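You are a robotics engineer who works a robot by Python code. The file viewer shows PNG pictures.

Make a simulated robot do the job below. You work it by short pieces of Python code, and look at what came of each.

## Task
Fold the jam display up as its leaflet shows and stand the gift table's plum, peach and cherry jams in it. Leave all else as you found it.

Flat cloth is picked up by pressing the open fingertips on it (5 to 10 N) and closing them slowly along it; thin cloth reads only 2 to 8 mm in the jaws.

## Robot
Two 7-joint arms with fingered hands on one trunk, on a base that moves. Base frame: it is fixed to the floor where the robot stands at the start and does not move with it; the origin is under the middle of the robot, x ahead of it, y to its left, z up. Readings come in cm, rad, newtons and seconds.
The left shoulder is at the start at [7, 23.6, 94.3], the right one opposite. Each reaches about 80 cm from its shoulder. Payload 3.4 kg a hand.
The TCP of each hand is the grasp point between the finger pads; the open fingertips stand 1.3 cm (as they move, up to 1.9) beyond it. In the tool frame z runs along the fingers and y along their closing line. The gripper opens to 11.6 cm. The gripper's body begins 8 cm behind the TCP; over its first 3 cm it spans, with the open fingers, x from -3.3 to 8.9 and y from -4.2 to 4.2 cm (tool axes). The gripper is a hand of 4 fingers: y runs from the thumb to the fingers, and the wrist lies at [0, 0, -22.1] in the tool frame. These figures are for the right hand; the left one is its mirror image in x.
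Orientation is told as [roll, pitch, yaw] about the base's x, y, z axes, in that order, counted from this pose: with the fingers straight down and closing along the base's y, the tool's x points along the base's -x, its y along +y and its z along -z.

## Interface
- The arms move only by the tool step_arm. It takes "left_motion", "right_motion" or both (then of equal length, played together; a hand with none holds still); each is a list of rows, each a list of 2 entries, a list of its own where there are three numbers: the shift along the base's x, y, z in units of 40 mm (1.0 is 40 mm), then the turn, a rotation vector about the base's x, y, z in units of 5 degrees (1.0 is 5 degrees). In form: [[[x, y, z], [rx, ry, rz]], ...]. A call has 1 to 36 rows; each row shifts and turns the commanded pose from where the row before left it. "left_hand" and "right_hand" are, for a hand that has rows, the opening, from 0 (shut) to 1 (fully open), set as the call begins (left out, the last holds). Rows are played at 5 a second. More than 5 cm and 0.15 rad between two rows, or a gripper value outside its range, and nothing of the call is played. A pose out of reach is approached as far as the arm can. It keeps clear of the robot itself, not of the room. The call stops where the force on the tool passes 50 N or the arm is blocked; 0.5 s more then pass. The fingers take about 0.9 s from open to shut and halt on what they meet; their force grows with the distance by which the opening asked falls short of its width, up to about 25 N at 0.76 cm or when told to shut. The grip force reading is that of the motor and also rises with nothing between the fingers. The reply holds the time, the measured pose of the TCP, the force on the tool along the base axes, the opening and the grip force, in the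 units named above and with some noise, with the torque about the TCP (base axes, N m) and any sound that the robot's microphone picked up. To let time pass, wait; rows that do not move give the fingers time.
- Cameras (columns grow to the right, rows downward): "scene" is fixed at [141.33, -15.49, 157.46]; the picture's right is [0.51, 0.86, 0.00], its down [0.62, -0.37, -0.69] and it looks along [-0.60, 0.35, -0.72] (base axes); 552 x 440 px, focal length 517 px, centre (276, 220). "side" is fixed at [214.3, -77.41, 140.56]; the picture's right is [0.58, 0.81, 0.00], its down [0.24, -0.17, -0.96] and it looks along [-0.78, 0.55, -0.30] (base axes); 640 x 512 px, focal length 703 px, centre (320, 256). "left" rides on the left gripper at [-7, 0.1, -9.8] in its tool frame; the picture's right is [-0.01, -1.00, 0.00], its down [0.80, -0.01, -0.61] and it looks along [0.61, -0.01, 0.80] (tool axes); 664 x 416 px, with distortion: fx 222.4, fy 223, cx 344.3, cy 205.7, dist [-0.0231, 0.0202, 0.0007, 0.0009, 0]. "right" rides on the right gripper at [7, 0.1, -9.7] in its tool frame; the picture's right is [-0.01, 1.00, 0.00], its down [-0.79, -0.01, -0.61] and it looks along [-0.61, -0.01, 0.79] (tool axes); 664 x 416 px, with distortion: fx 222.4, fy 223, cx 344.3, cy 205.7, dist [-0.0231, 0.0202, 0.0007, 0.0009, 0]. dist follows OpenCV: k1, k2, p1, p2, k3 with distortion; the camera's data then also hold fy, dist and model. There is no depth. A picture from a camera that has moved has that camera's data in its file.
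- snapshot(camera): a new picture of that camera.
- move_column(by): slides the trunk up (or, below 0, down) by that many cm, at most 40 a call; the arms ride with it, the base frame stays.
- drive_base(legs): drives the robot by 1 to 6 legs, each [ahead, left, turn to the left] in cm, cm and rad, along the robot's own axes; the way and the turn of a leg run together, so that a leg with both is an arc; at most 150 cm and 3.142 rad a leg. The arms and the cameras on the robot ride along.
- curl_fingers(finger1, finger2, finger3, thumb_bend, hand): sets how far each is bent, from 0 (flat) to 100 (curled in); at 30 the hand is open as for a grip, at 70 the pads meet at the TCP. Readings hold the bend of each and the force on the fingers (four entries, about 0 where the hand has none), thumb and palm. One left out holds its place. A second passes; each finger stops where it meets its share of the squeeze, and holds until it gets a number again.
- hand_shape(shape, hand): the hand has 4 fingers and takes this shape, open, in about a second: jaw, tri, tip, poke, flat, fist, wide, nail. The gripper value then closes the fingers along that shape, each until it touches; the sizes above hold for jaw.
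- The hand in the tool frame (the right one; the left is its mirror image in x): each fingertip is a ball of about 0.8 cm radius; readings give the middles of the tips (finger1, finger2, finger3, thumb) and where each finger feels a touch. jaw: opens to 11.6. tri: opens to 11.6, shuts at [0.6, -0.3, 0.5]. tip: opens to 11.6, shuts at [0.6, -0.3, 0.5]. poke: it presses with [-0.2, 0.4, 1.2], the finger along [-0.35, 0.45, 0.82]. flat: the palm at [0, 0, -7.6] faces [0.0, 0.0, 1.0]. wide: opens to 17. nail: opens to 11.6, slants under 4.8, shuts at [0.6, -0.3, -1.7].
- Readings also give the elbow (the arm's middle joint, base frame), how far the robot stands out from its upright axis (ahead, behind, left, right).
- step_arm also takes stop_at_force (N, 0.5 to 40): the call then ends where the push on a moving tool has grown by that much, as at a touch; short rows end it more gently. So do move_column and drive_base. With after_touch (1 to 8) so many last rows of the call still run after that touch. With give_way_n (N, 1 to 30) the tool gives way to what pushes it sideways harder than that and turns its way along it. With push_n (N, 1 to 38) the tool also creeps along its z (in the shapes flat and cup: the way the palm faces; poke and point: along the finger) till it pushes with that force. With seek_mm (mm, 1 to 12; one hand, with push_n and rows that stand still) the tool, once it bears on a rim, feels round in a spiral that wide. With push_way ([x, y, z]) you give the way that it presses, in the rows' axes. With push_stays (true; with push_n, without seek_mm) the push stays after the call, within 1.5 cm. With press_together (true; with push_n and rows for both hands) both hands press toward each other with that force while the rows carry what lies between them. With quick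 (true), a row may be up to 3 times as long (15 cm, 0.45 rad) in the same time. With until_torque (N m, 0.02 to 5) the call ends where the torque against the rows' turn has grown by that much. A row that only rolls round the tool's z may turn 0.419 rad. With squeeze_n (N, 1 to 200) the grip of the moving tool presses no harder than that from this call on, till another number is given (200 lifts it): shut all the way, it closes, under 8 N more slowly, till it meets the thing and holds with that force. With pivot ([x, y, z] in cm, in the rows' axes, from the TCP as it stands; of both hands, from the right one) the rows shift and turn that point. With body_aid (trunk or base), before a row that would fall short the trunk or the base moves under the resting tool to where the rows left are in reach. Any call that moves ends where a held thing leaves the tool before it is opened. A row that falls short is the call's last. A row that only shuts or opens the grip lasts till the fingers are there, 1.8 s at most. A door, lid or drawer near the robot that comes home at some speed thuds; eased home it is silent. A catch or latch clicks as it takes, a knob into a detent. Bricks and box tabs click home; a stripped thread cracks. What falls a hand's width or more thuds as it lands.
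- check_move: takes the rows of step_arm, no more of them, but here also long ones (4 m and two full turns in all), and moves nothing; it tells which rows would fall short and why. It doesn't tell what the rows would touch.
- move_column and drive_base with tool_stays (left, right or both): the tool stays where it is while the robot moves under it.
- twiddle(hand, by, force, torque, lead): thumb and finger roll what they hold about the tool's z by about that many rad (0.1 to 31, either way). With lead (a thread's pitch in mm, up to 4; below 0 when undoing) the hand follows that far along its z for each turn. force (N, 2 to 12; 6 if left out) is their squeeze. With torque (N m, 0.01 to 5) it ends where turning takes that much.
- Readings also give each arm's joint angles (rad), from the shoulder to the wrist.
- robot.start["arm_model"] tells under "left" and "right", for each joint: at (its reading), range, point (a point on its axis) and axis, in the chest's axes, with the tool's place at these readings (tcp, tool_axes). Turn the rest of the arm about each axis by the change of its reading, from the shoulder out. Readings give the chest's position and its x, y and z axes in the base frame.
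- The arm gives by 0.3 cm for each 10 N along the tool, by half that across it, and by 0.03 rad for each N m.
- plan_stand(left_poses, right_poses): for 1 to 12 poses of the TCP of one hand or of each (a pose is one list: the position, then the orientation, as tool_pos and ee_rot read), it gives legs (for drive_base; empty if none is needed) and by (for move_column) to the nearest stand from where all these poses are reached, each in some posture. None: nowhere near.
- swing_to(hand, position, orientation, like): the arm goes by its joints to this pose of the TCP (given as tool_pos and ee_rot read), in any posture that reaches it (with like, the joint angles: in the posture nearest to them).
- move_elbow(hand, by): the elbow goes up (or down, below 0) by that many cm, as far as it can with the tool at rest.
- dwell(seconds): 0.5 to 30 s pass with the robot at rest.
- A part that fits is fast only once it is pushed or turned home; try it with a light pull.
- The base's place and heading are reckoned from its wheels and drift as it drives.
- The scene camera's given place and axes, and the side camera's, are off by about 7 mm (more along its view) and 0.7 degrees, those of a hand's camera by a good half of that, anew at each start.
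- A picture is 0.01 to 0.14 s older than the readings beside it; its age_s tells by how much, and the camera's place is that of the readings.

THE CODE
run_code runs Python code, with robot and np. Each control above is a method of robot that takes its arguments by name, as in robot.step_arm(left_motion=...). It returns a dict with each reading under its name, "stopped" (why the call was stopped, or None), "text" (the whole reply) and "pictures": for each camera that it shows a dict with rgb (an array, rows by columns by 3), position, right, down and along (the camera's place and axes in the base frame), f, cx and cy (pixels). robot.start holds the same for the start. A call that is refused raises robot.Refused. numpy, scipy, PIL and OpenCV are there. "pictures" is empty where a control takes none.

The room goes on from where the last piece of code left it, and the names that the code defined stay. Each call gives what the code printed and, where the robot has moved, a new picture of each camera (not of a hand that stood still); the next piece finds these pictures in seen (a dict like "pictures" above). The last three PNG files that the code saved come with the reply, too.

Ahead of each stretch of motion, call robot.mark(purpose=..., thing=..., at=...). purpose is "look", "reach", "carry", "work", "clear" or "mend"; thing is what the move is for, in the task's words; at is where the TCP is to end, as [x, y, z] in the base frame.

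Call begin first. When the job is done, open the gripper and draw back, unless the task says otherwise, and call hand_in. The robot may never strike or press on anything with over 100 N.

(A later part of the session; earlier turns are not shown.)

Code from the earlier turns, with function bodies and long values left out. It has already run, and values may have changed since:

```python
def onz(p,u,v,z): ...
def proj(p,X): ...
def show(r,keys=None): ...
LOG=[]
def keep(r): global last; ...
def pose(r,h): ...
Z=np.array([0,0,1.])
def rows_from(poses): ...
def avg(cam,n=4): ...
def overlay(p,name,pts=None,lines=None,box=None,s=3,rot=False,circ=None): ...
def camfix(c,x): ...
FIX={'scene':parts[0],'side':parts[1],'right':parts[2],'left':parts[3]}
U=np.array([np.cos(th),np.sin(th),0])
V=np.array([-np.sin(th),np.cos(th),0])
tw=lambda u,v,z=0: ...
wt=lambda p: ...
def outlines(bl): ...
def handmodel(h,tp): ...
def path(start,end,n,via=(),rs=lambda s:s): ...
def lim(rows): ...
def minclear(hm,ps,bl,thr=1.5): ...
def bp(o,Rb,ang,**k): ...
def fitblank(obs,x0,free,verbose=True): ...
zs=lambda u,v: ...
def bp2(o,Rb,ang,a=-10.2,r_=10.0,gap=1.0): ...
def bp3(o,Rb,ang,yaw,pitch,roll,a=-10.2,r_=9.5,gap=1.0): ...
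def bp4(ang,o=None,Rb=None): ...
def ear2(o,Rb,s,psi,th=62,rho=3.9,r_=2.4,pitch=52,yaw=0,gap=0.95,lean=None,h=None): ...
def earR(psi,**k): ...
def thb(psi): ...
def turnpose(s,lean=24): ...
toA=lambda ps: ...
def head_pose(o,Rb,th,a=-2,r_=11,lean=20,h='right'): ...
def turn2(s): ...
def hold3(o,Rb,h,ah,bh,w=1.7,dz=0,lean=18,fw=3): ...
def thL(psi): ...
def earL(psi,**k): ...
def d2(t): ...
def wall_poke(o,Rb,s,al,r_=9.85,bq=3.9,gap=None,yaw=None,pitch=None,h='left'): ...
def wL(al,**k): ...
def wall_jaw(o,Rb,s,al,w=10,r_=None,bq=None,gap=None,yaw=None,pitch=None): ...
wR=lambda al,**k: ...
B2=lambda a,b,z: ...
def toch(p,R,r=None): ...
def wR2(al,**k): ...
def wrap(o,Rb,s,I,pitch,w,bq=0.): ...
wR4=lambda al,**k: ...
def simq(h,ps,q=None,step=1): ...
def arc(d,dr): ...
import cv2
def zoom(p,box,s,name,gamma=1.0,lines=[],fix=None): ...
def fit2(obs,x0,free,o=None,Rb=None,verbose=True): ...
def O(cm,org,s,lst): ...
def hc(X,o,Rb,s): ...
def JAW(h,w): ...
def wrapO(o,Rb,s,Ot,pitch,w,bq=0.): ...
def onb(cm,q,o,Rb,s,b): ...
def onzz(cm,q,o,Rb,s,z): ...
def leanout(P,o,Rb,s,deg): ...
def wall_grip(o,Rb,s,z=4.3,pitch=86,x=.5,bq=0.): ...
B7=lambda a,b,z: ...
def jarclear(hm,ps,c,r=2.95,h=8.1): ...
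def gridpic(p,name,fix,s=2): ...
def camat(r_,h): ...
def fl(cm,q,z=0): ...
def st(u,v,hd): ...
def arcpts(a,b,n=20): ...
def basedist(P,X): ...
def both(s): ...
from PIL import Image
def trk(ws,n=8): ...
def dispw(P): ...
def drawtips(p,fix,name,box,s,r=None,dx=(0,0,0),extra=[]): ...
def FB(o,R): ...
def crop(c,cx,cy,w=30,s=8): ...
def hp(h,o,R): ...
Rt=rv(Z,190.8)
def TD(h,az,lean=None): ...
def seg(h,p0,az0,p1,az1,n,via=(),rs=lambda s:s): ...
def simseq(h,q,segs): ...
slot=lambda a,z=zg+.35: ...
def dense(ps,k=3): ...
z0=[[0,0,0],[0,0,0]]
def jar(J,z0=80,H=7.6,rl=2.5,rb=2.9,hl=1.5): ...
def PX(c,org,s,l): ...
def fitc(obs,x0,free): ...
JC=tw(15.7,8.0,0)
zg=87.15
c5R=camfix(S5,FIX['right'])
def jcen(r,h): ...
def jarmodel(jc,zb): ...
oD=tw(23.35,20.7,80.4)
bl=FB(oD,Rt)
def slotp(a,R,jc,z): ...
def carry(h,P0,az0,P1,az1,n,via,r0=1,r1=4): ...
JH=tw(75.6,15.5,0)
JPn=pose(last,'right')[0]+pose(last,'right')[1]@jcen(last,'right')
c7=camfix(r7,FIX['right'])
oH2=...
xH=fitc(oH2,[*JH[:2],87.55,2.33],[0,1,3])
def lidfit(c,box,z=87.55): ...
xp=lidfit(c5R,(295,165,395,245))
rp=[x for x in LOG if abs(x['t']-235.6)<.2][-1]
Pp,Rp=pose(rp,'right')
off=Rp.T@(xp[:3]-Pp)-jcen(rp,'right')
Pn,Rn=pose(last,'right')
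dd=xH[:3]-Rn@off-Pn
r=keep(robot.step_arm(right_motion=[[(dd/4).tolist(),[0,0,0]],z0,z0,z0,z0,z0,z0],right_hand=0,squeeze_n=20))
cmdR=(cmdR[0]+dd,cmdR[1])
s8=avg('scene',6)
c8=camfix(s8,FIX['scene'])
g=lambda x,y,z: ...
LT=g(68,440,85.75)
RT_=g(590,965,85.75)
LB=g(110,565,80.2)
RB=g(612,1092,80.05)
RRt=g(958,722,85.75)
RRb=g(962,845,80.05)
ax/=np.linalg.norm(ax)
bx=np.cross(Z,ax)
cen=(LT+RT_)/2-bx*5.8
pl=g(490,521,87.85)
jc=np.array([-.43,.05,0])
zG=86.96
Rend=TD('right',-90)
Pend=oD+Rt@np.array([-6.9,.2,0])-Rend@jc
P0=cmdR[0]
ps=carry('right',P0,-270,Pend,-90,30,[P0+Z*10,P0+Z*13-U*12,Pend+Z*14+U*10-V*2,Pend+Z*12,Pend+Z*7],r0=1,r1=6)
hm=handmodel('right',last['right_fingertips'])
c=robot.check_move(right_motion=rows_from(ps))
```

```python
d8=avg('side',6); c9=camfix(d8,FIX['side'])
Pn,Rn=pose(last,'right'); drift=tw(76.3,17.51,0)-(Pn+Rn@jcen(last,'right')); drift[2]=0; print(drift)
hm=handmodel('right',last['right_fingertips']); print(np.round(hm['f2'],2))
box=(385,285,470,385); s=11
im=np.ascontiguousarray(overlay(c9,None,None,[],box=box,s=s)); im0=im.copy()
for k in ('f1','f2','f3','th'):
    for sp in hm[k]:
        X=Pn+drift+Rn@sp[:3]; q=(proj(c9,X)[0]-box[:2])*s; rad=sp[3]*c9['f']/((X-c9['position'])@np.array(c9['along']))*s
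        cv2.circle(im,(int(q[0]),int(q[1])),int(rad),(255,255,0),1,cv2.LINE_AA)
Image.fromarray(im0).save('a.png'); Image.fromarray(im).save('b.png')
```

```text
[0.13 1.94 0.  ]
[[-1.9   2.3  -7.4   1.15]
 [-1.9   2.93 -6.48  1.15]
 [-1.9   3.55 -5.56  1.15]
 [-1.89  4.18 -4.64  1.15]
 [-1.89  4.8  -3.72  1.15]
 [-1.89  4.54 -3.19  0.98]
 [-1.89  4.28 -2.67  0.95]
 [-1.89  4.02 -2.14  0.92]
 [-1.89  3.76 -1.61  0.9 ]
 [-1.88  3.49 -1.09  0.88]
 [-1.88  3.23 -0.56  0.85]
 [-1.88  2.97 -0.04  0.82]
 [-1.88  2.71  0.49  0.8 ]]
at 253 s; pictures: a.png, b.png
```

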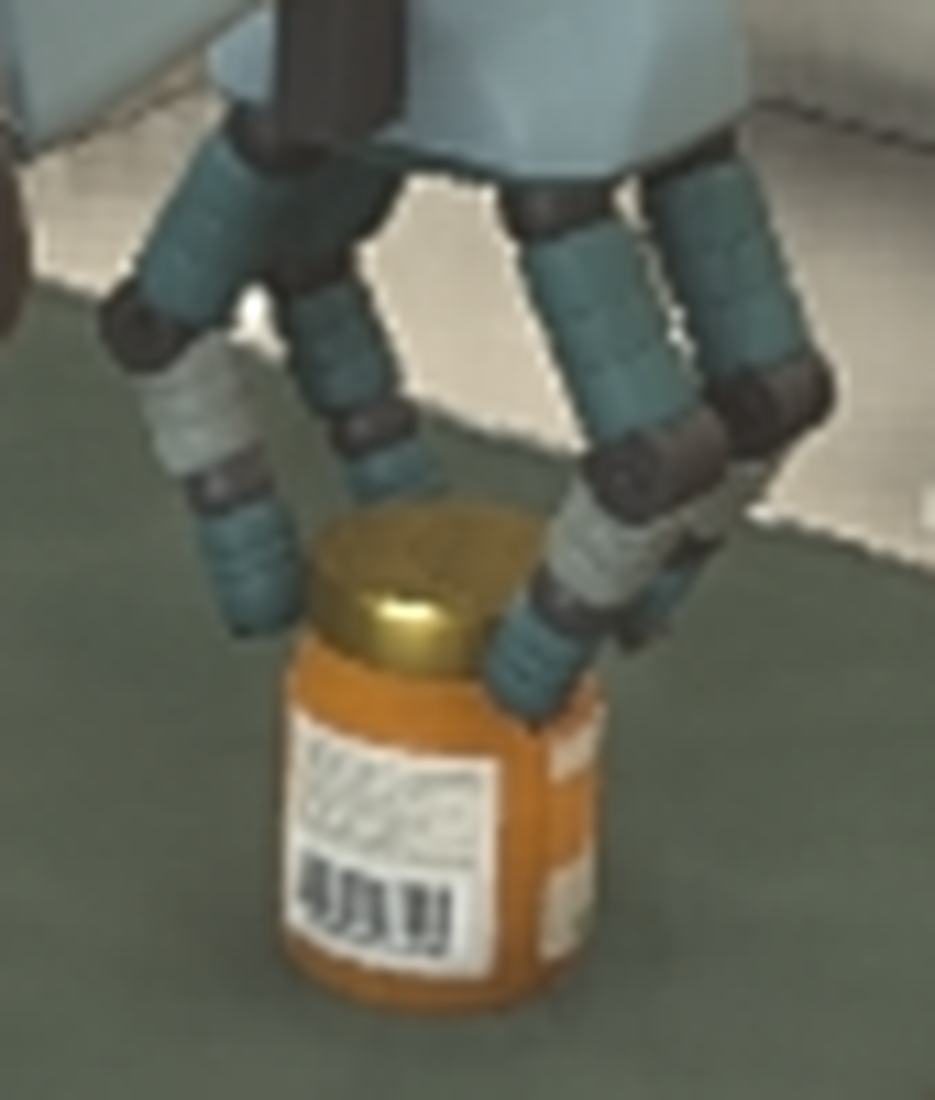

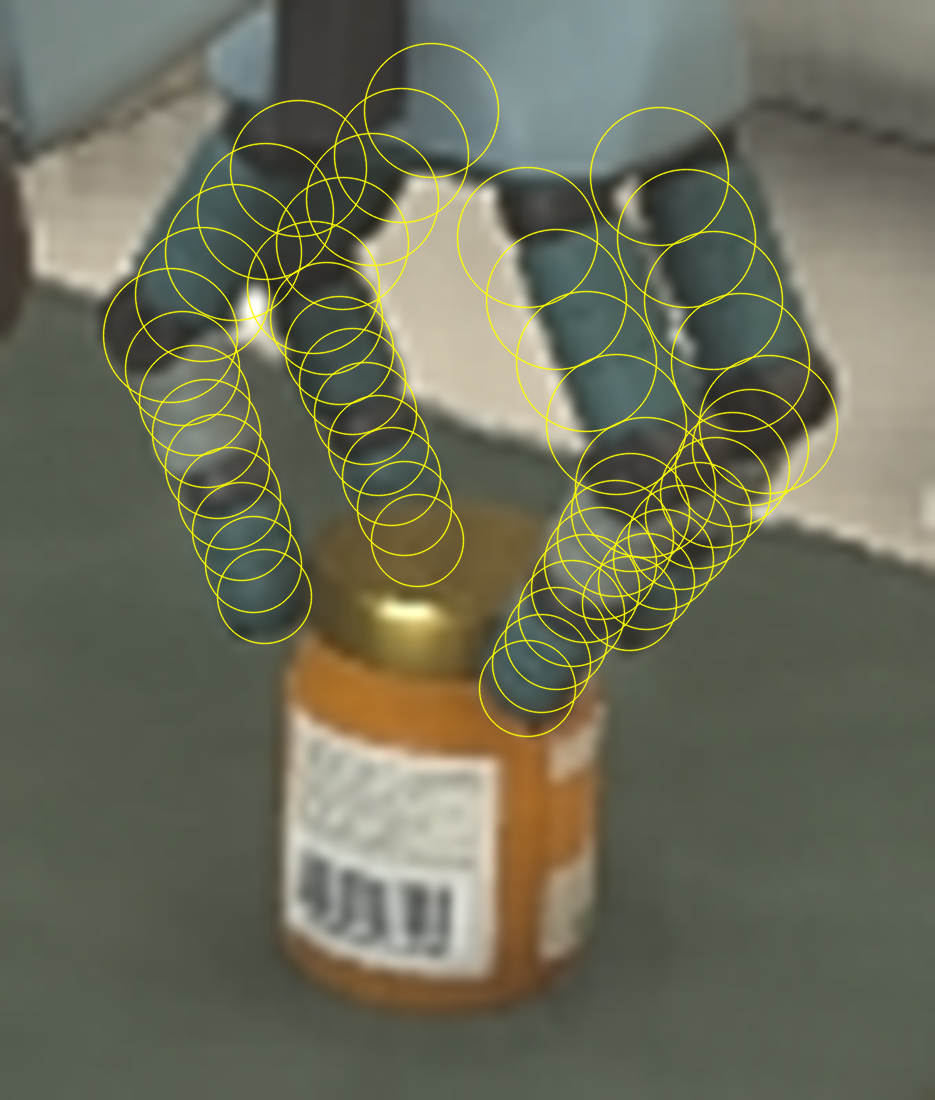

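```python
Pend=oD+Rt@np.array([-7.05,.15,0])-Rend@jc; Pend[2]=zG+.3+1.0
ps=carry('right',P0,-270,Pend,-90,31,[P0+Z*9,P0+Z*12-U*10,Pend+Z*13+U*14-V*2,Pend+Z*12.5,Pend+Z*10,Pend+Z*6],r0=1,r1=6)
hm=handmodel('right',last['right_fingertips']); hm['jar']=jarmodel(jc,7.0)
print(minclear(hm,dense(ps),bl,2.0),[jarclear(hm,dense(ps),J,2.7,7.9) for J in (JC,JPn)],lim(rows_from(ps)))
for p,R in ps: print(np.round(wt(p),1),end=' ')
rows=rows_from(ps); c=robot.check_move(right_motion=rows); print(c['text'])
assert 'every row is in reach' in c['text'] and lim(rows)[1]<8.55
robot.mark(purpose='carry',thing='peach jam',at=(Pend-Z*1.0).round(1).tolist())
r=keep(robot.step_arm(right_motion=rows)); show(r); cmdR=ps[-1]
print(wt(pose(r,'right')[0]),wt(Pend),r['right_fingertips'],r['right_finger forces'],jcen(r,'right'))
if r['stopped'] is None and np.linalg.norm(pose(r,'right')[0]-Pend)<.6 and r['right_width']>2.5:
    r=keep(robot.step_arm(right_motion=[[[0,0,-.3/4],[0,0,0]]]*6,stop_at_force=3)); show(r)
    print(wt(pose(r,'right')[0]),r['right_fingertips'],r['right_finger forces'])
```

```text
{'jar:table': (0.04, 0), 'jar:strip0': (1.29, 79), 'jar:flap0': (1.29, 79), 'jar:wall0': (1.94, 79), 'jar:ear0': (1.76, 92), 'jar:base': (0.76, 93), 'f3:strip0': (1.61, 93), 'f3:flap0': (1.61, 93), 'th:strip0': (1.91, 93), 'th:flap0': (1.91, 93)} [np.float64(11.18), np.float64(0.82)] (np.float64(3.5), np.float64(8.24))
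[75.8 16.  87. ] [75.8 16.  88.1] [75.5 16.  89.3] [75.  16.  90.5] [74.2 16.  91.7] [73.1 16.1 92.9] [71.5 16.2 94. ] [69.5 16.3 95.1] [67.1 16.4 96. ] [64.3 16.6 96.9] [61.2 16.9 97.7] [57.9 17.2 98.3] [54.4 17.5 98.8] [51.  17.8 99.1] [47.6 18.1 99.3] [44.4 18.5 99.4] [41.5 18.8 99.3] [38.9 19.1 99.1] [36.7 19.3 98.8] [34.9 19.6 98.3] [33.5 19.7 97.7] [32.4 19.9 97. ] [31.7 20.  96.2] [31.2 20.  95.4] [30.8 20.1 94.5] [30.6 20.1 93.5] [30.5 20.1 92.6] [30.5 20.1 91.6] [30.5 20.1 90.7] [30.5 20.1 89.8] [30.5 20.1 89. ] [30.5 20.1 88.3] every row is in reach
right fingertips at the last pose, as now bent (base frame): [[81.5, 0.0, 87.8], [80.2, 3.7, 87.8], [85.5, 4.7, 87.8], [85.7, 0.8, 87.8]]
t 260.0 stopped None
left [ 61.08 -16.45  95.18] rot [   0.1    0.3 -107.1] F [0.0, 0.1, 1.1] w 6.99 ff 0.0 jaw q [-0.37  1.87  0.92  2.23 -1.02  1.79  2.01] elb [ 43.45 -39.97 109.25]
right [83.27  2.34 88.24] rot [  0.1  -0.3 100.6] F [0.9, 0.2, -2.3] w 3.23 ff 20.3 jaw q [ 1.92  0.14 -1.71  1.33  1.93 -1.57 -0.42] elb [112.16  -7.4  109.28]
base [93.37, -43.98, 1.743] chest [93.57, -44.02, 100.34]
  | right joints allow a turn about the tool's z of: [3.84, -2.618]
[30.45 20.18 88.24] [30.45 20.12 88.26] [[1.91, 2.16, 0.33], [-1.88, 2.71, 0.49], [-1.85, -2.5, 0.4], [1.97, -1.96, 0.32]] [19.5, 22.3, 19.5, 0.0, 17.1, 0.0] [-0.3  0.1  0. ]
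t 261.6 stopped stopped in row 5 (right hand): the force on the tool changed by as much as was asked; the commanded pose now lies on the row's line, as far along as the tool got
left [ 61.07 -16.44  95.17] rot [   0.1    0.3 -107.1] F [0.7, -0.1, 0.0] w 6.99 ff 0.1 jaw q [-0.37  1.87  0.92  2.22 -1.02  1.79  2.01] elb [ 43.   -40.15 109.35]
right [83.3   2.44 87.34] rot [  0.1  -0.3 100.6] F [1.1, 0.1, -0.5] w 3.18 ff 20.9 jaw q [ 1.93  0.14 -1.74  1.34  1.93 -1.54 -0.42] elb [112.81  -7.52 109.26]
base [93.37, -43.98, 1.743] chest [93.57, -43.88, 100.14]
  | right joints allow a turn about the tool's z of: [3.84, -2.618]
  | stopped in row 5 (right hand): the force on the tool changed by as much as was asked; the commanded pose now lies on the row's line, as far along as the tool got
[30.5  20.27 87.34] [[1.91, 2.16, 0.33], [-1.88, 2.71, 0.49], [-1.85, -2.5, 0.4], [1.97, -1.96, 0.32]] [19.6, 22.6, 20.4, 0.0, 17.3, 0.0]
at 262 s; pictures: scene, right, side
```

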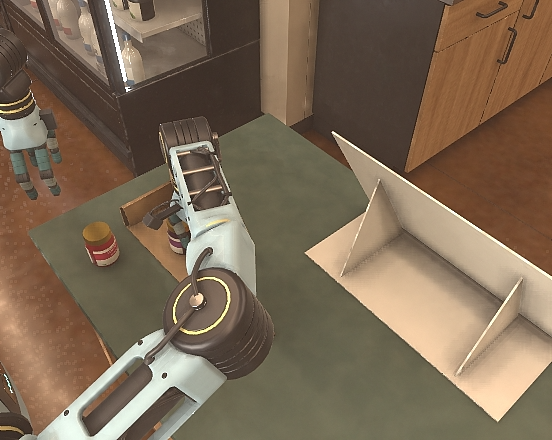

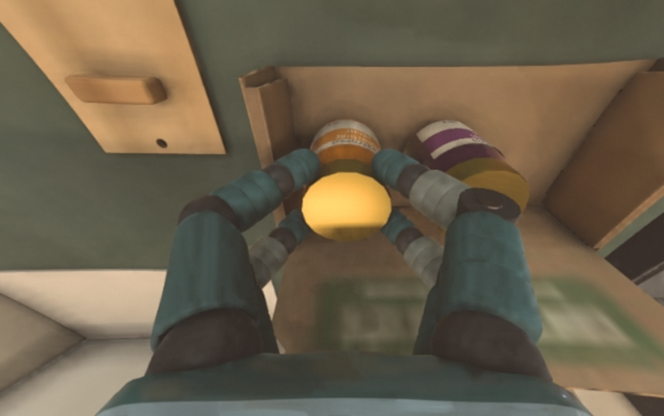

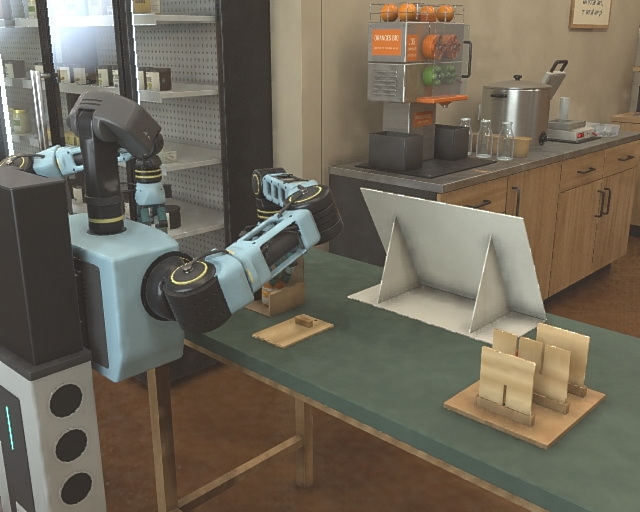

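```python
PRn,RRn=pose(last,'right'); JHn=PRn+RRn@jcen(last,'right'); print(wt(JHn))
N=14
psR=path((PRn,TD('right',-90)),(tw(53,3,97),TD('right',-90)),N,via=[PRn+Z*5,PRn+Z*9,PRn+Z*11+U*5-V*4])
cmdL=(tw(5,6,95),TD('left',-118)); PLn=pose(last,'left')[0]
PC=JC+Z*87.3
psL=path((PLn,TD('left',-118)),(PC,TD('left',-118)),N,via=[tw(12,7.3,95.5),JC+Z*95,JC+Z*91])
hmR=handmodel('right',JAW('right',4.6)); hmL=handmodel('left',JAW('left',7.0))
print('R',minclear(hmR,dense(psR),bl,1.2),[jarclear(hmR,dense(psR),J,2.35,7.85) for J in (JPn,JHn)],lim(rows_from(psR)))
print('L',minclear(hmL,dense(psL),bl,2.0),[jarclear(hmL,dense(psL),J,2.35,7.6) for J in (JC,JPn)],lim(rows_from(psL)))
print([np.round(wt(p),1).tolist() for p,R in psR[:6]])
rowsL=rows_from(psL); rowsR=rows_from(psR)
c=robot.check_move(left_motion=rowsL,right_motion=rowsR); print(c['text'])
assert 'every row is in reach' in c['text']
robot.mark(purpose='clear',thing='peach jam',at=psR[-1][0].round(1).tolist())
r=keep(robot.step_arm(right_motion=[z0],right_hand=.40)); print(r['right_width'],r['right_fingertips'],r['right_finger forces'],r['right_touch'],wt(pose(r,'right')[0]))
if r['right_width']>4.2 and max(r['right_finger forces'])<1.5:
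    robot.mark(purpose='reach',thing='cherry jam',at=PC.round(1).tolist())
    r=keep(robot.step_arm(left_motion=rowsL,right_motion=rowsR)); show(r); print(wt(pose(r,'left')[0])); cmdL=psL[-1]
```

```text
[30.4  20.57 87.34]
R {'f3:wall0': (1.05, 0), 'f3:strip0': (0.55, 0), 'f3:flap0': (0.55, 0), 'th:wall0': (1.05, 0), 'th:strip0': (0.55, 0), 'th:flap0': (0.55, 0)} [np.float64(0.61), np.float64(0.25)] (np.float64(4.36), np.float64(0.0))
L {} [np.float64(1.55), np.float64(9.98)] (np.float64(1.53), np.float64(0.0))
[[30.5, 20.3, 87.3], [30.5, 20.3, 88.2], [30.5, 20.3, 89.3], [30.6, 20.2, 90.5], [30.8, 20.0, 91.8], [31.2, 19.7, 93.1]]
every row is in reach
left fingertips at the last pose, as now bent (base frame): [[74.5, -15.4, 86.8], [75.6, -11.8, 86.9], [67.5, -9.3, 86.8], [66.4, -12.8, 86.8]]
right fingertips at the last pose, as now bent (base frame): [[106.9, -12.7, 96.5], [105.6, -9.1, 96.5], [110.7, -8.1, 96.5], [110.9, -11.9, 96.6]]
Traceback (most recent call last):
  File "code161", line 16, in <module>
    r=keep(robot.step_arm(right_motion=[z0],right_hand=.40)); print(r['right_width'],r['right_fingertips'],r['right_finger forces'],r['right_touch'],wt(pose(r,'right')[0]))
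                                                                                                                                    ~^^^^^^^^^^^^^^^
KeyError: 'right_touch'
at 263 s; pictures: scene, right, side
```

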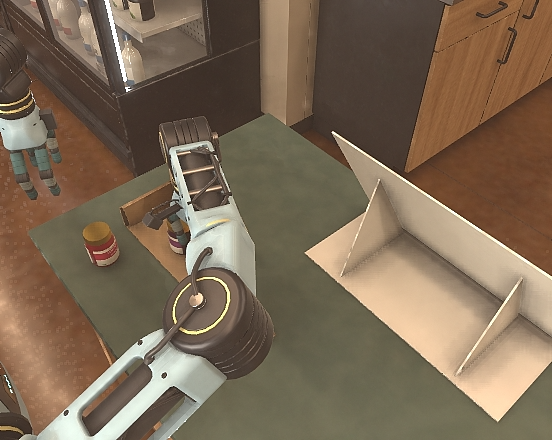

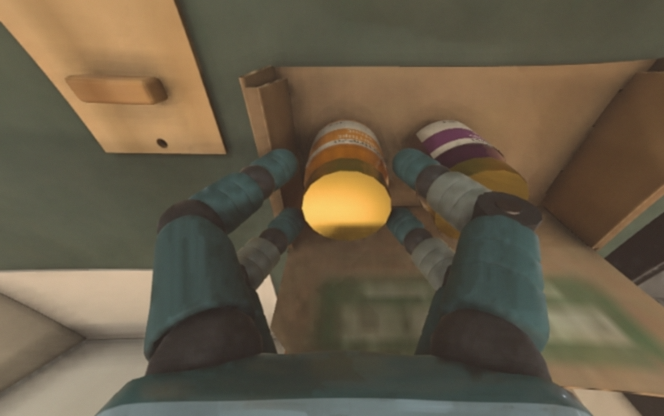

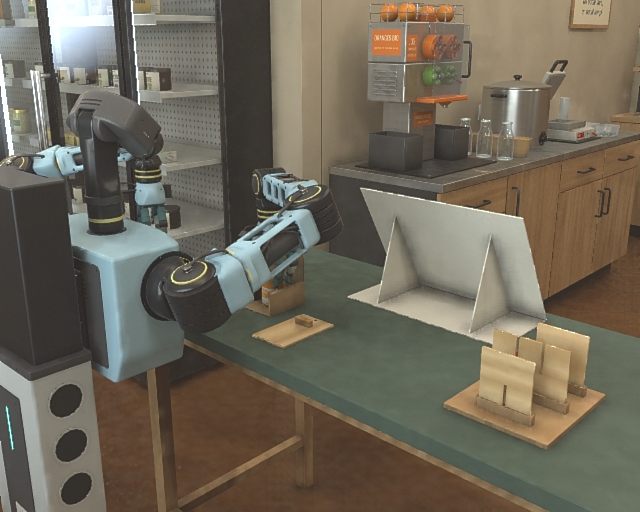

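```python
r=last; print(r['right_width'],r['right_fingertips'],r['right_finger forces'])
assert r['right_width']>4.2 and max(r['right_finger forces'])<1.5
robot.mark(purpose='reach',thing='cherry jam',at=PC.round(1).tolist())
r=keep(robot.step_arm(left_motion=rowsL,right_motion=rowsR)); show(r); print(wt(pose(r,'left')[0])); cmdL=psL[-1]
l9=avg('left',5); c9=camfix(l9,FIX['left'])
overlay(c9,'a.png',None,[],box=(280,100,400,245),s=7)
```

```text
4.8 [[1.91, 3.07, 0.35], [-1.83, 3.15, 0.41], [-1.92, -3.24, 0.5], [1.86, -3.22, 0.38]] [0.0, 0.0, 0.0, 0.0, 0.0, 0.1]
t 266.2 stopped None
left [ 71.1  -12.34  87.45] rot [  -0.1    0.3 -107.1] F [0.1, 0.0, -0.2] w 6.99 ff 0.1 jaw q [-0.6   2.28  0.9   2.26 -1.03  1.33  2.23] elb [ 48.13 -31.84 115.26]
right [108.82 -10.32  96.84] rot [  0.2  -0.5 100.6] F [-0.7, 0.0, 0.1] w 4.74 ff 0.0 jaw q [ 2.17  1.11 -1.49  2.25  2.18 -1.86 -0.35] elb [136.64 -17.79 108.59]
base [93.37, -43.98, 1.743] chest [93.66, -43.93, 100.32]
  | left joints allow a turn about the tool's z of: [5.236, -0.873]
  | right joints allow a turn about the tool's z of: [3.491, -2.618]
[15.75  8.04 87.45]
at 266 s; pictures: scene, right, left, side, a.png
```

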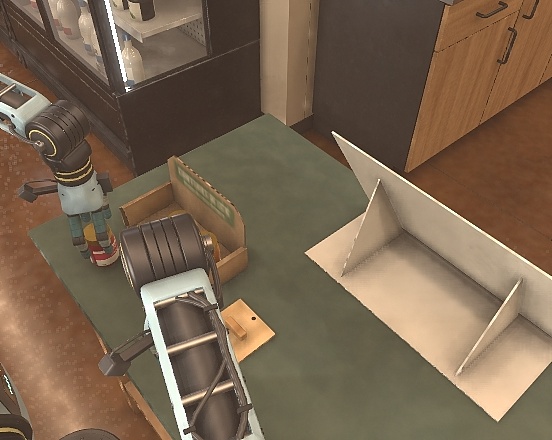

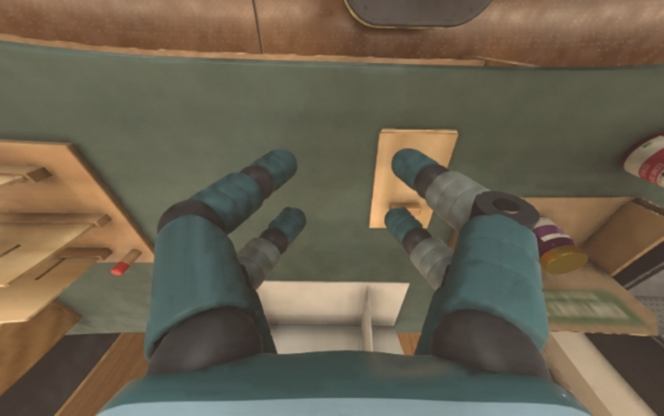

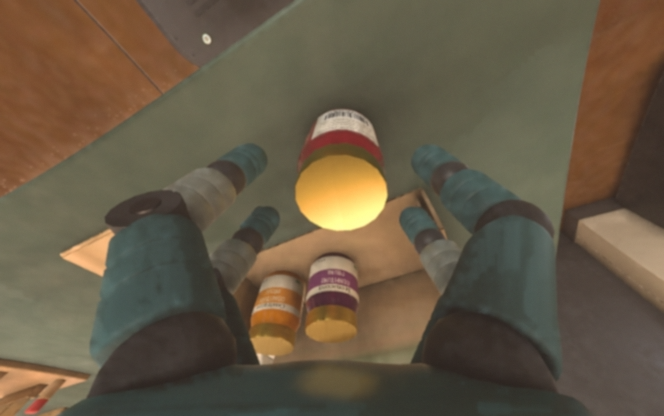

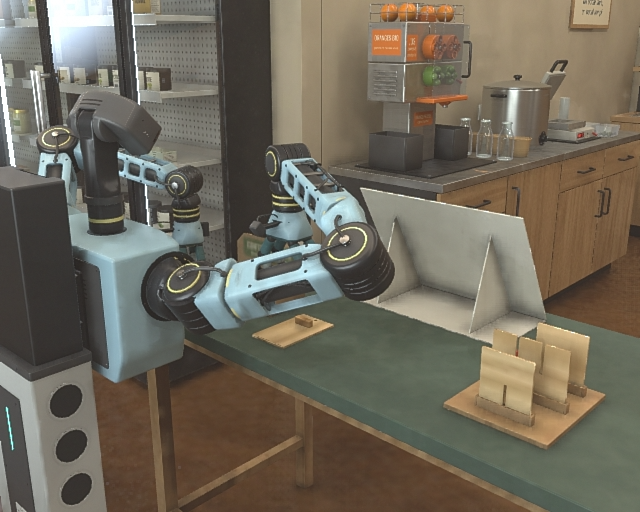

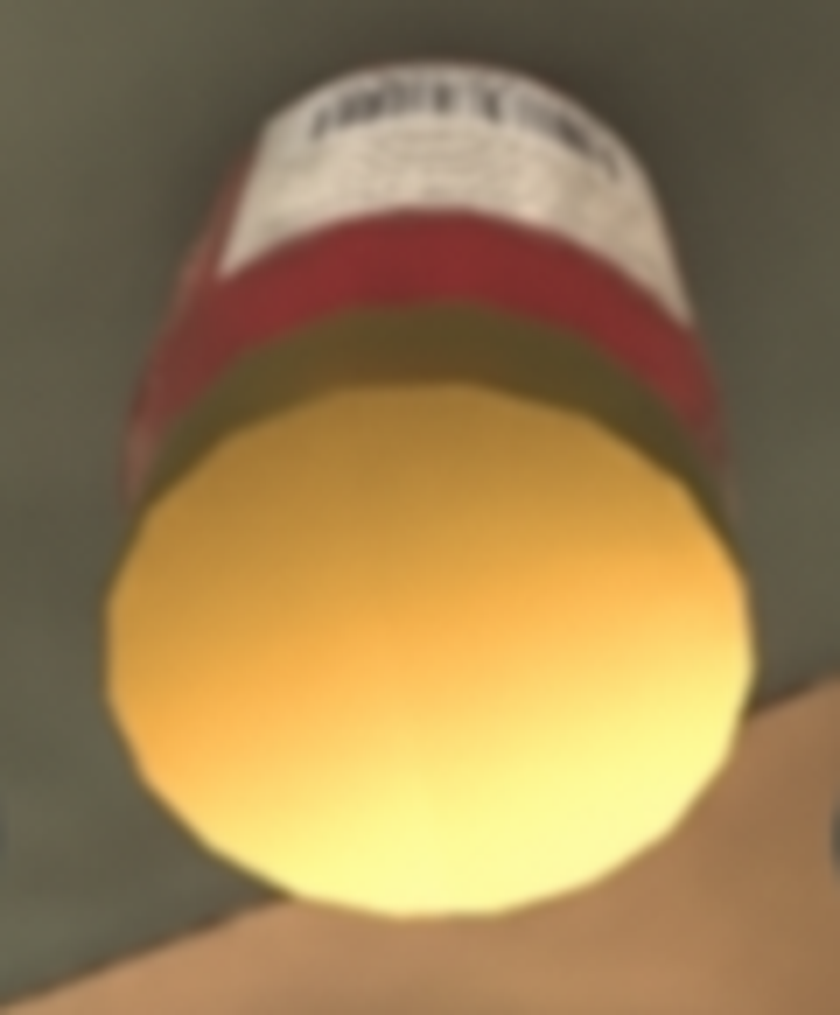

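```python
oC3=PX(c9,(280,100),7,[(107,695),(108,600),(150,510),(230,437),(340,388),(470,384),(590,417),(685,485),(745,575),(753,670),(725,760),(670,832),(590,885),(500,912),(400,916),(298,893),(208,847),(142,778)])
xC=fitc(oC3,[*JC[:2],87.55,2.33],[0,1,2]); Pn,Rn=pose(last,'left'); print('in tool',Rn.T@(xC[:3]-Pn))
assert np.linalg.norm((xC[:3]-Pn)[:2])<.6
robot.mark(purpose='reach',thing='cherry jam',at=Pn.round(1).tolist())
r=keep(robot.step_arm(left_motion=[z0],left_hand=0,squeeze_n=20)); show(r)
print(wt(pose(r,'left')[0]),r['left_fingertips'],r['left_finger forces'],jcen(r,'left'))
im=Image.fromarray(l9['rgb']).crop((240,245,380,360)).rotate(180).resize((1260,1035),Image.BICUBIC); im.save('a.png')
```

```text
centre [15.77  7.9  87.46] r 2.33 rms 0.01
in tool [-0.12  0.08 -0.01]
t 268.8 stopped None
left [ 71.1  -12.36  87.44] rot [  -0.1    0.3 -107.1] F [0.0, 0.1, -0.1] w 3.4 ff 14.4 jaw q [-0.6   2.28  0.9   2.26 -1.03  1.33  2.23] elb [ 47.96 -31.73 115.22]
right [108.83 -10.32  96.83] rot [  0.1  -0.3 100.6] F [-0.7, 1.1, 0.7] w 4.74 ff 0.1 jaw q [ 2.17  1.11 -1.49  2.25  2.18 -1.86 -0.35] elb [136.51 -17.47 108.85]
base [93.37, -43.98, 1.743] chest [93.67, -43.93, 100.32]
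  | left joints allow a turn about the tool's z of: [5.236, -0.873]
[15.74  8.02 87.44] [[-1.88, 2.44, 0.49], [1.92, 2.4, 0.46], [1.86, -2.53, 0.33], [-1.92, -2.37, 0.35]] [13.9, 12.1, 12.4, 0.1, 12.6, 0.0] [ 0.03 -0.01  0.  ]
at 269 s; pictures: scene, left, side, a.png
```

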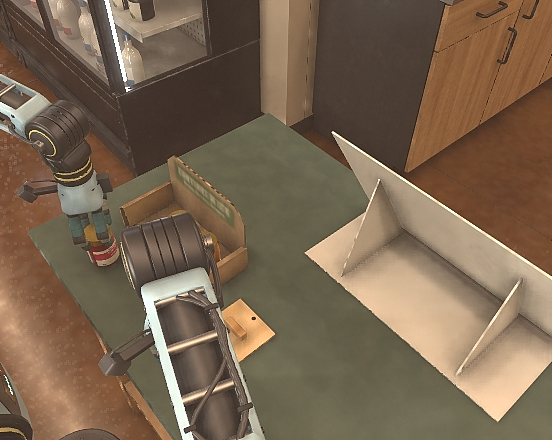

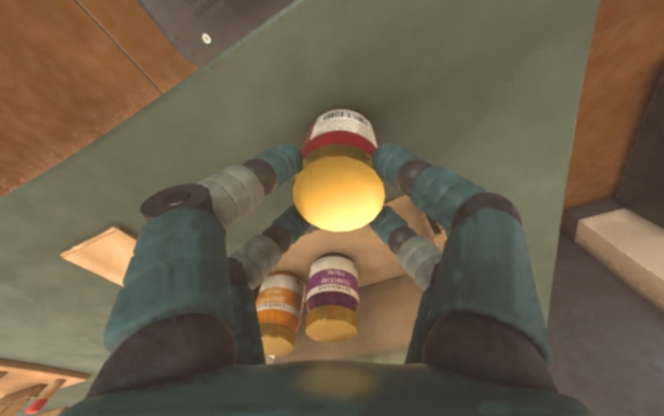

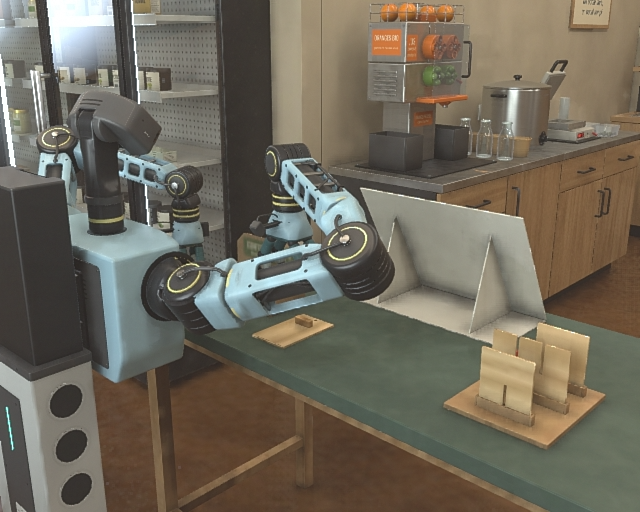

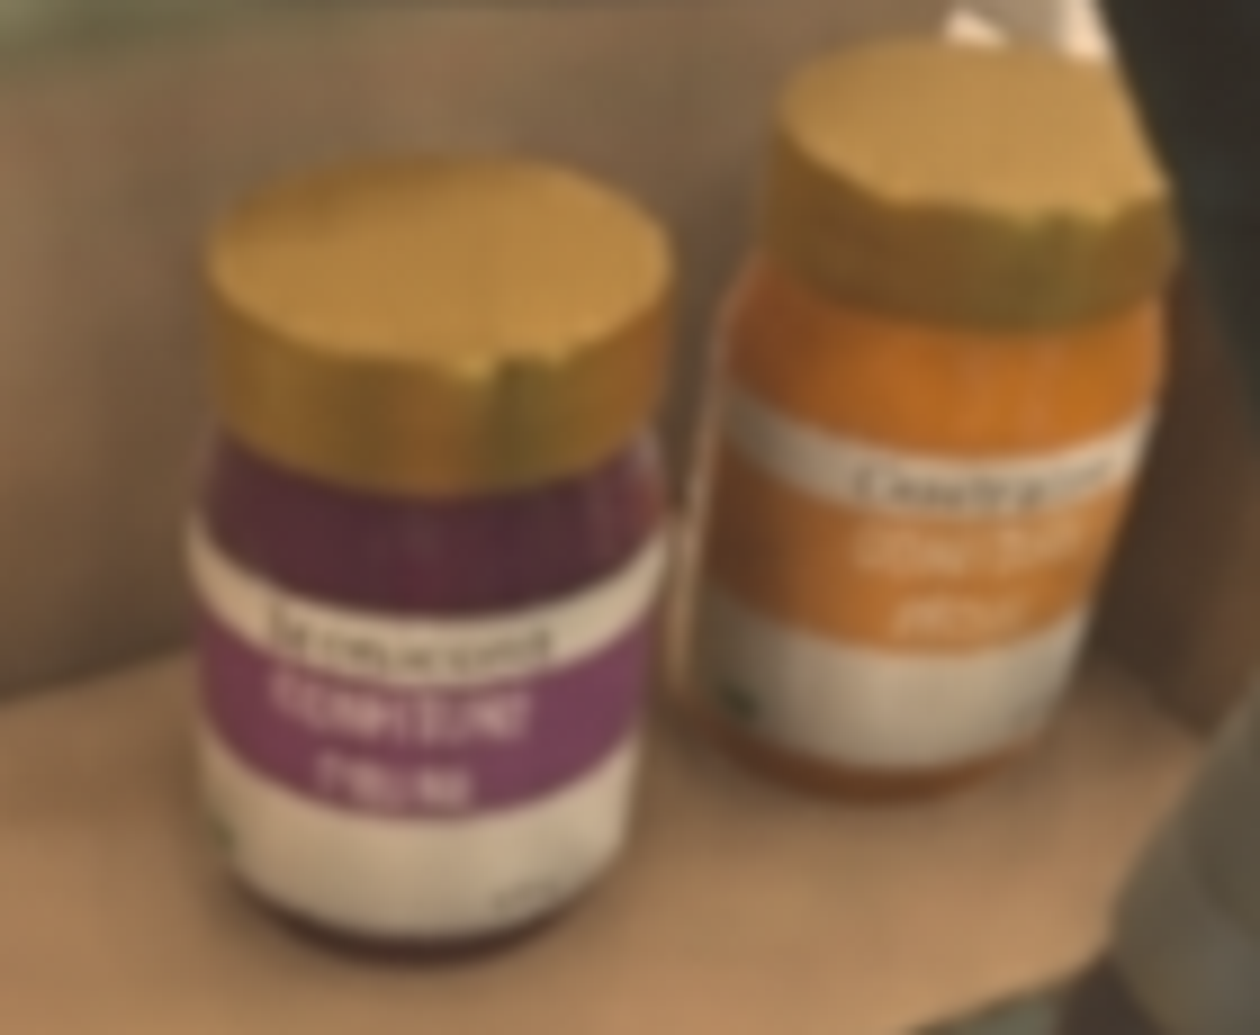

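```python
oP=[(c9,np.array([380-x/9,360-y/9])) for x,y in [(205,255),(250,195),(350,160),(480,155),(600,185),(670,255),(640,315),(560,355),(440,365),(310,345),(235,305)]]
xx=fitc(oP,[*JPn[:2],87.8,2.33],[0,1,3]); xx=fitc(oP,[*JPn[:2],87.8,2.33],[0,1,2]); print(wt(JPn))
jc=jcen(last,'left'); zG=87.44
P0=pose(last,'left')[0]; Pend=tw(16.35,20.5,zG+.3+.9)
ps=carry('left',P0,-118,Pend,-270,22,[P0+Z*4.5,tw(16.35,11,91.5),tw(16.35,20.5,92.5)],r0=0,r1=2)
hm=handmodel('left',last['left_fingertips']); hm['jar']=jarmodel(jc,7.4)
print(minclear(hm,dense(ps),bl,2.0),[jarclear(hm,dense(ps),J,2.7,7.9) for J in (JPn,JHn)],[jarclear({k:v for k,v in hm.items() if k!='jar'},dense(ps),J,2.35,7.9) for J in (JPn,JHn)],lim(rows_from(ps)))
for p,R in ps: print(np.round(wt(p),1),end=' ')
rows=rows_from(ps); c=robot.check_move(left_motion=rows); print(c['text'])
simq('left',ps,step=4)
overlay(c9,'a.png',None,outlines(bl)+jar(JPn,80.3,7.55,2.33,2.7,1.4),box=(220,160,480,370),s=5)
```

```text
centre [23.39 20.21 87.8 ] r 2.33 rms 0.03
centre [23.37 20.18 87.81] r 2.33 rms 0.03
[23.44 20.43 87.36]
{'jar:table': (0.04, 0), 'jar:strip1': (1.37, 38), 'jar:flap1': (1.35, 38), 'jar:wall1': (1.98, 37), 'jar:ear1': (1.85, 65), 'jar:base': (0.74, 66)} [np.float64(1.32), np.float64(6.92)] [np.float64(1.63), np.float64(7.22)] (np.float64(1.11), np.float64(8.35))
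[15.7  8.  87.4] [15.7  8.  87.9] [15.8  8.1 88.4] [15.8  8.2 88.9] [15.8  8.4 89.4] [15.8  8.7 89.8] [15.9  9.1 90.3] [15.9  9.6 90.6] [16.  10.3 90.9] [16.  11.1 91.2] [16.1 12.  91.3] [16.2 13.  91.4] [16.2 14.1 91.5] [16.2 15.2 91.4] [16.3 16.3 91.3] [16.3 17.3 91.1] [16.3 18.2 90.9] [16.3 19.  90.6] [16.3 19.6 90.2] [16.3 20.1 89.8] [16.3 20.3 89.4] [16.3 20.5 89. ] [16.4 20.5 88.6] every row is in reach
left fingertips at the last pose, as now bent (base frame): [[66.5, 1.4, 88.0], [67.3, -2.3, 88.0], [72.1, -1.4, 88.1], [71.3, 2.4, 88.1]]
0 [-0.6   2.31  0.87  2.24 -1.02  1.31  2.2 ] 0.0
4 [-0.58  2.31  0.91  2.2  -0.98  1.36  1.7 ] 0.0
8 [-0.61  2.34  0.95  2.1  -0.96  1.41  1.11] 0.0
12 [-0.7   2.41  0.98  1.94 -0.97  1.43  0.45] 0.0
16 [-0.8   2.48  1.    1.77 -1.    1.44 -0.18] 0.0
20 [-0.87  2.51  1.01  1.69 -1.03  1.42 -0.7 ] 0.0
at 269 s; pictures: scene, side, a.png
```

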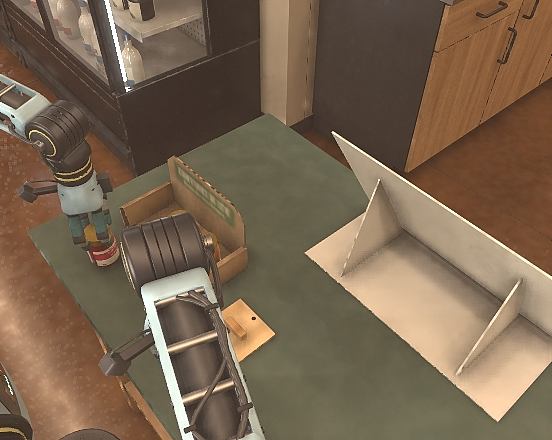

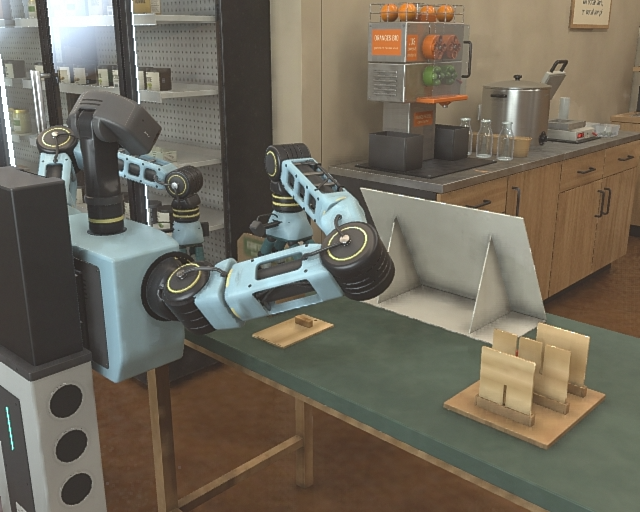

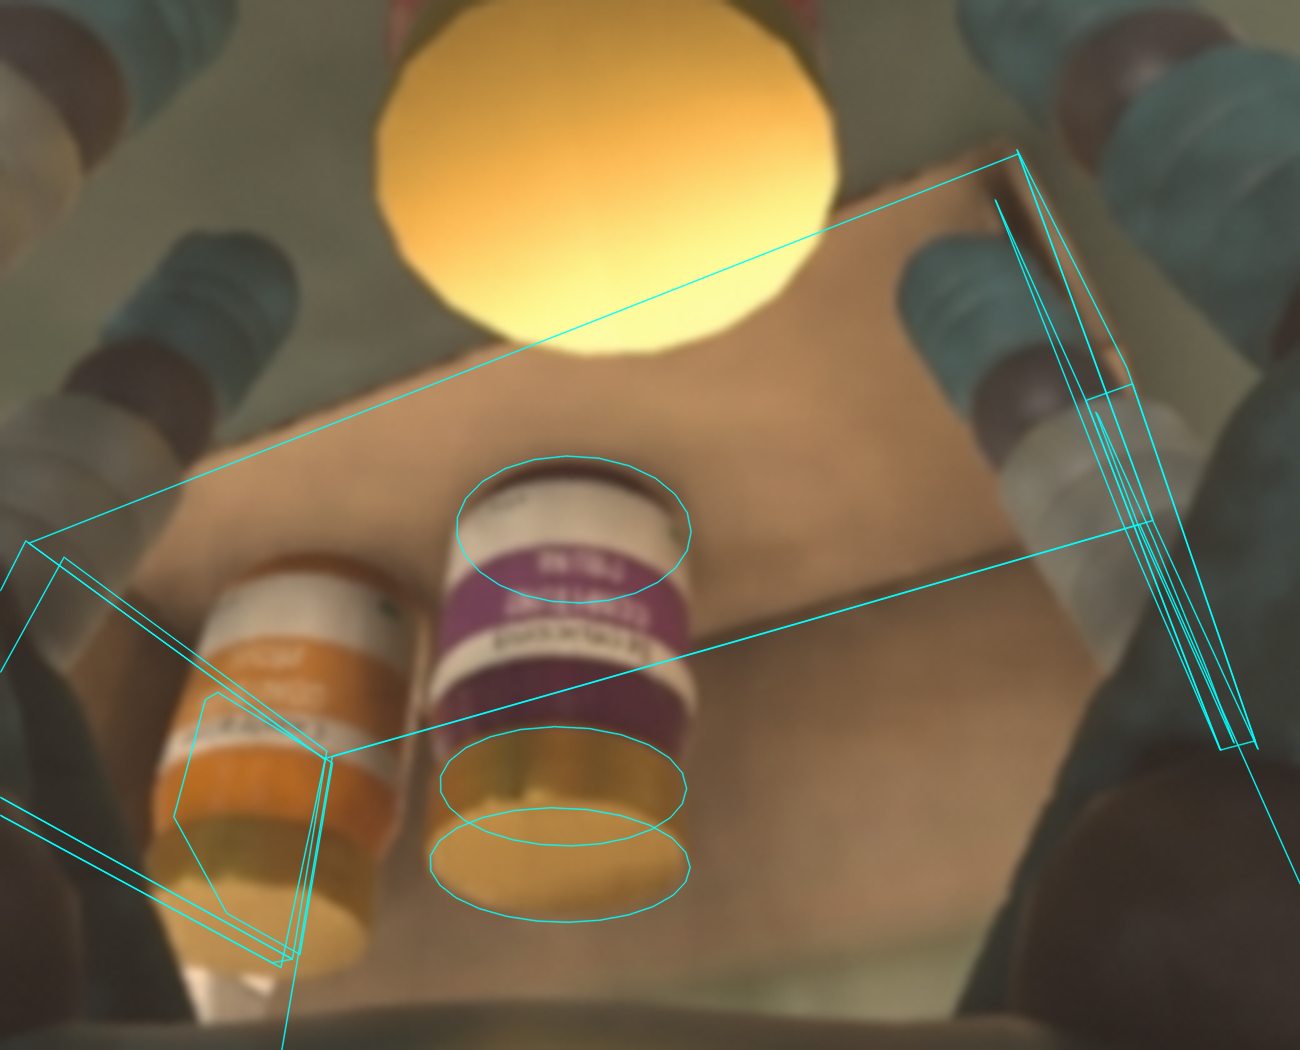

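```python
Pend=tw(16.35,20.35,zG+.3+.9)
ps=carry('left',P0,-118,Pend,-270,22,[P0+Z*4.5,tw(16.45,11,91.5),tw(16.4,20.35,92.5)],r0=0,r1=2)
rows=rows_from(ps); c=robot.check_move(left_motion=rows); assert 'every row is in reach' in c['text']
robot.mark(purpose='carry',thing='cherry jam',at=(Pend-Z*.9).round(1).tolist())
r=keep(robot.step_arm(left_motion=rows)); show(r); cmdL=ps[-1]
print(wt(pose(r,'left')[0]),wt(Pend),r['left_fingertips'],r['left_finger forces'],jcen(r,'left'))
if r['stopped'] is None and np.linalg.norm(pose(r,'left')[0]-Pend)<.6 and r['left_width']>2.5:
    r=keep(robot.step_arm(left_motion=[[[0,0,-.3/4],[0,0,0]]]*6,stop_at_force=3)); show(r)
    print(wt(pose(r,'left')[0]),r['left_fingertips'],r['left_finger forces'])
```

```text
t 273.8 stopped None
left [69.31 -0.05 88.65] rot [  0.    0.3 100.7] F [0.4, 0.3, -2.2] w 3.4 ff 20.2 jaw q [-0.99  2.45  1.16  1.71 -1.13  1.5  -0.64] elb [ 50.87 -24.   111.73]
right [108.84 -10.32  96.82] rot [  0.1  -0.3 100.6] F [-0.5, 0.4, -0.5] w 4.74 ff 0.2 jaw q [ 2.17  1.11 -1.49  2.25  2.18 -1.86 -0.35] elb [136.57 -17.72 108.65]
base [93.37, -43.98, 1.743] chest [93.57, -43.84, 100.21]
  | left joints allow a turn about the tool's z of: [2.269, -3.665]
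[16.29 20.45 88.65] [16.35 20.35 88.64] [[-1.98, 2.39, 0.51], [1.89, 2.28, 0.38], [1.86, -2.53, 0.33], [-1.92, -2.37, 0.35]] [20.3, 19.6, 19.4, 0.0, 20.3, 0.0] [-0.02 -0.04  0.  ]
t 275.4 stopped stopped in row 5 (left hand): the force on the tool changed by as much as was asked; the commanded pose now lies on the row's line, as far along as the tool got
left [69.3  -0.18 87.64] rot [  0.1   0.3 100.7] F [-0.3, -0.3, -1.0] w 3.37 ff 19.5 jaw q [-0.98  2.45  1.11  1.73 -1.13  1.46 -0.64] elb [ 50.86 -24.19 112.06]
right [108.85 -10.32  96.81] rot [  0.1  -0.2 100.6] F [-0.6, 0.2, -0.1] w 4.74 ff 0.0 jaw q [ 2.17  1.11 -1.49  2.25  2.18 -1.85 -0.35] elb [136.72 -17.64 108.68]
base [93.37, -43.98, 1.743] chest [93.6, -43.88, 100.4]
  | left joints allow a turn about the tool's z of: [2.269, -3.665]
  | stopped in row 5 (left hand): the force on the tool changed by as much as was asked; the commanded pose now lies on the row's line, as far along as the tool got
[16.26 20.32 87.64] [[-1.89, 2.4, 0.38], [1.89, 2.28, 0.38], [1.86, -2.53, 0.33], [-1.92, -2.37, 0.35]] [20.3, 20.1, 19.6, 0.0, 20.7, 0.1]
at 275 s; pictures: scene, left, side
```

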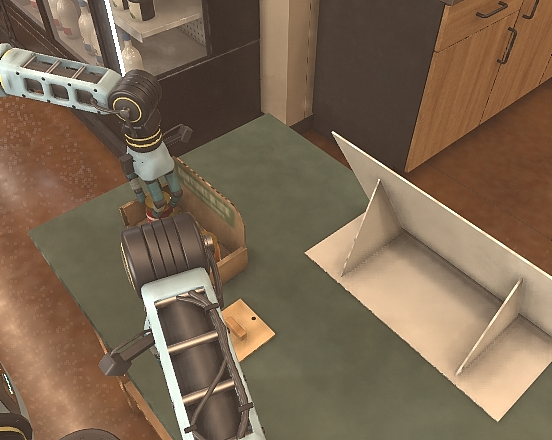

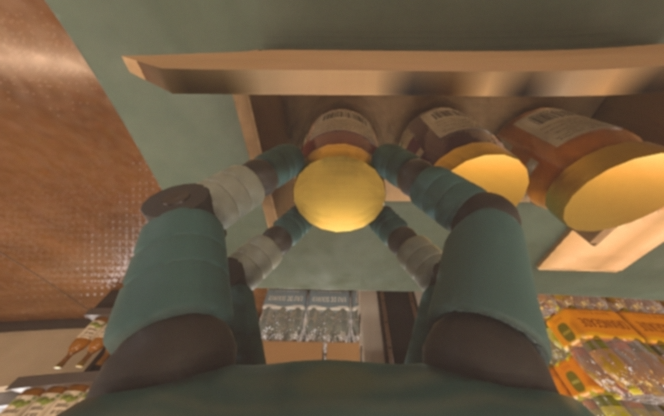

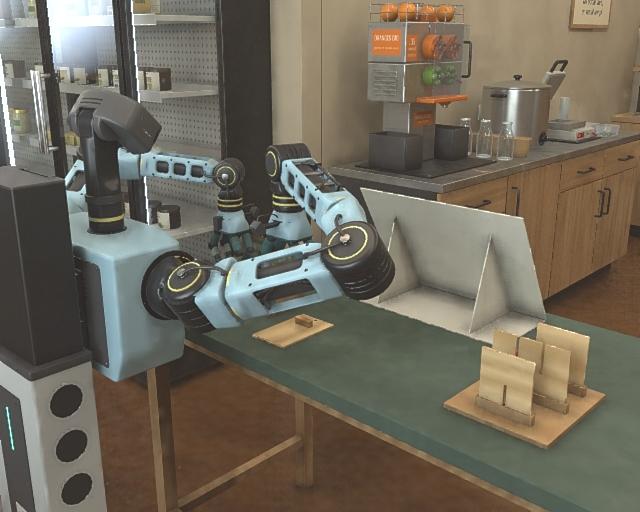

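```python
P0=pose(last,'left')[0]; JCn=P0+pose(last,'left')[1]@jcen(last,'left'); Pe=tw(4,4,98)
ps=carry('left',P0,-270,Pe,-143,19,[P0+Z*6,P0+Z*11,P0+Z*12-U*4-V*7],r0=3,r1=0)
hm=handmodel('left',JAW('left',4.6))
print(minclear(hm,dense(ps),bl,2.0),[jarclear(hm,dense(ps),J,2.35,7.85) for J in (JCn,JPn,JHn)],lim(rows_from(ps)))
for p,R in ps: print(np.round(wt(p),1),end=' ')
rows=rows_from(ps); c=robot.check_move(left_motion=rows); print(c['text'])
assert 'every row is in reach' in c['text'] and lim(rows)[1]<8.55
robot.mark(purpose='clear',thing='cherry jam',at=Pe.round(1).tolist())
r=keep(robot.step_arm(left_motion=[z0],left_hand=.40)); print(r['left_width'],r['left_finger forces'])
if r['left_width']>4.2 and max(r['left_finger forces'])<1.5:
    r=keep(robot.step_arm(left_motion=rows)); show(r)
```

```text
{'f1:ear1': (1.73, 0), 'f1:wall1': (1.28, 0), 'f1:strip1': (0.82, 0), 'f1:flap1': (0.82, 0), 'f2:wall1': (1.28, 0), 'f2:strip1': (0.82, 0), 'f2:flap1': (0.82, 0), 'cam:back': (1.86, 0)} [np.float64(0.44), np.float64(0.88), np.float64(6.71)] (np.float64(2.1), np.float64(8.72))
[16.3 20.3 87.6] [16.3 20.3 88.4] [16.3 20.3 89.2] [16.2 20.3 90.2] [16.2 20.2 91.3] [16.1 20.1 92.5] [15.9 19.8 93.6] [15.7 19.4 94.7] [15.3 18.8 95.6] [14.8 18.  96.5] [14.1 17.  97.3] [13.3 15.8 97.8] [12.3 14.4 98.3] [11.2 12.9 98.5] [10.  11.3 98.6] [ 8.7  9.6 98.6] [ 7.4  8.  98.5] [ 6.1  6.5 98.4] [ 5.   5.1 98.2] [ 4.  4. 98.] every row is in reach
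left fingertips at the last pose, as now bent (base frame): [[60.9, -21.5, 97.5], [63.4, -18.6, 97.5], [59.8, -15.4, 97.6], [57.3, -18.3, 97.5]]
Traceback (most recent call last):
  File "code166", line 8, in <module>
    assert 'every row is in reach' in c['text'] and lim(rows)[1]<8.55
           ^^^^^^^^^^^^^^^^^^^^^^^^^^^^^^^^^^^^^^^^^^^^^^^^^^^^^^^^^^
AssertionError
at 275 s; pictures: scene, side
```

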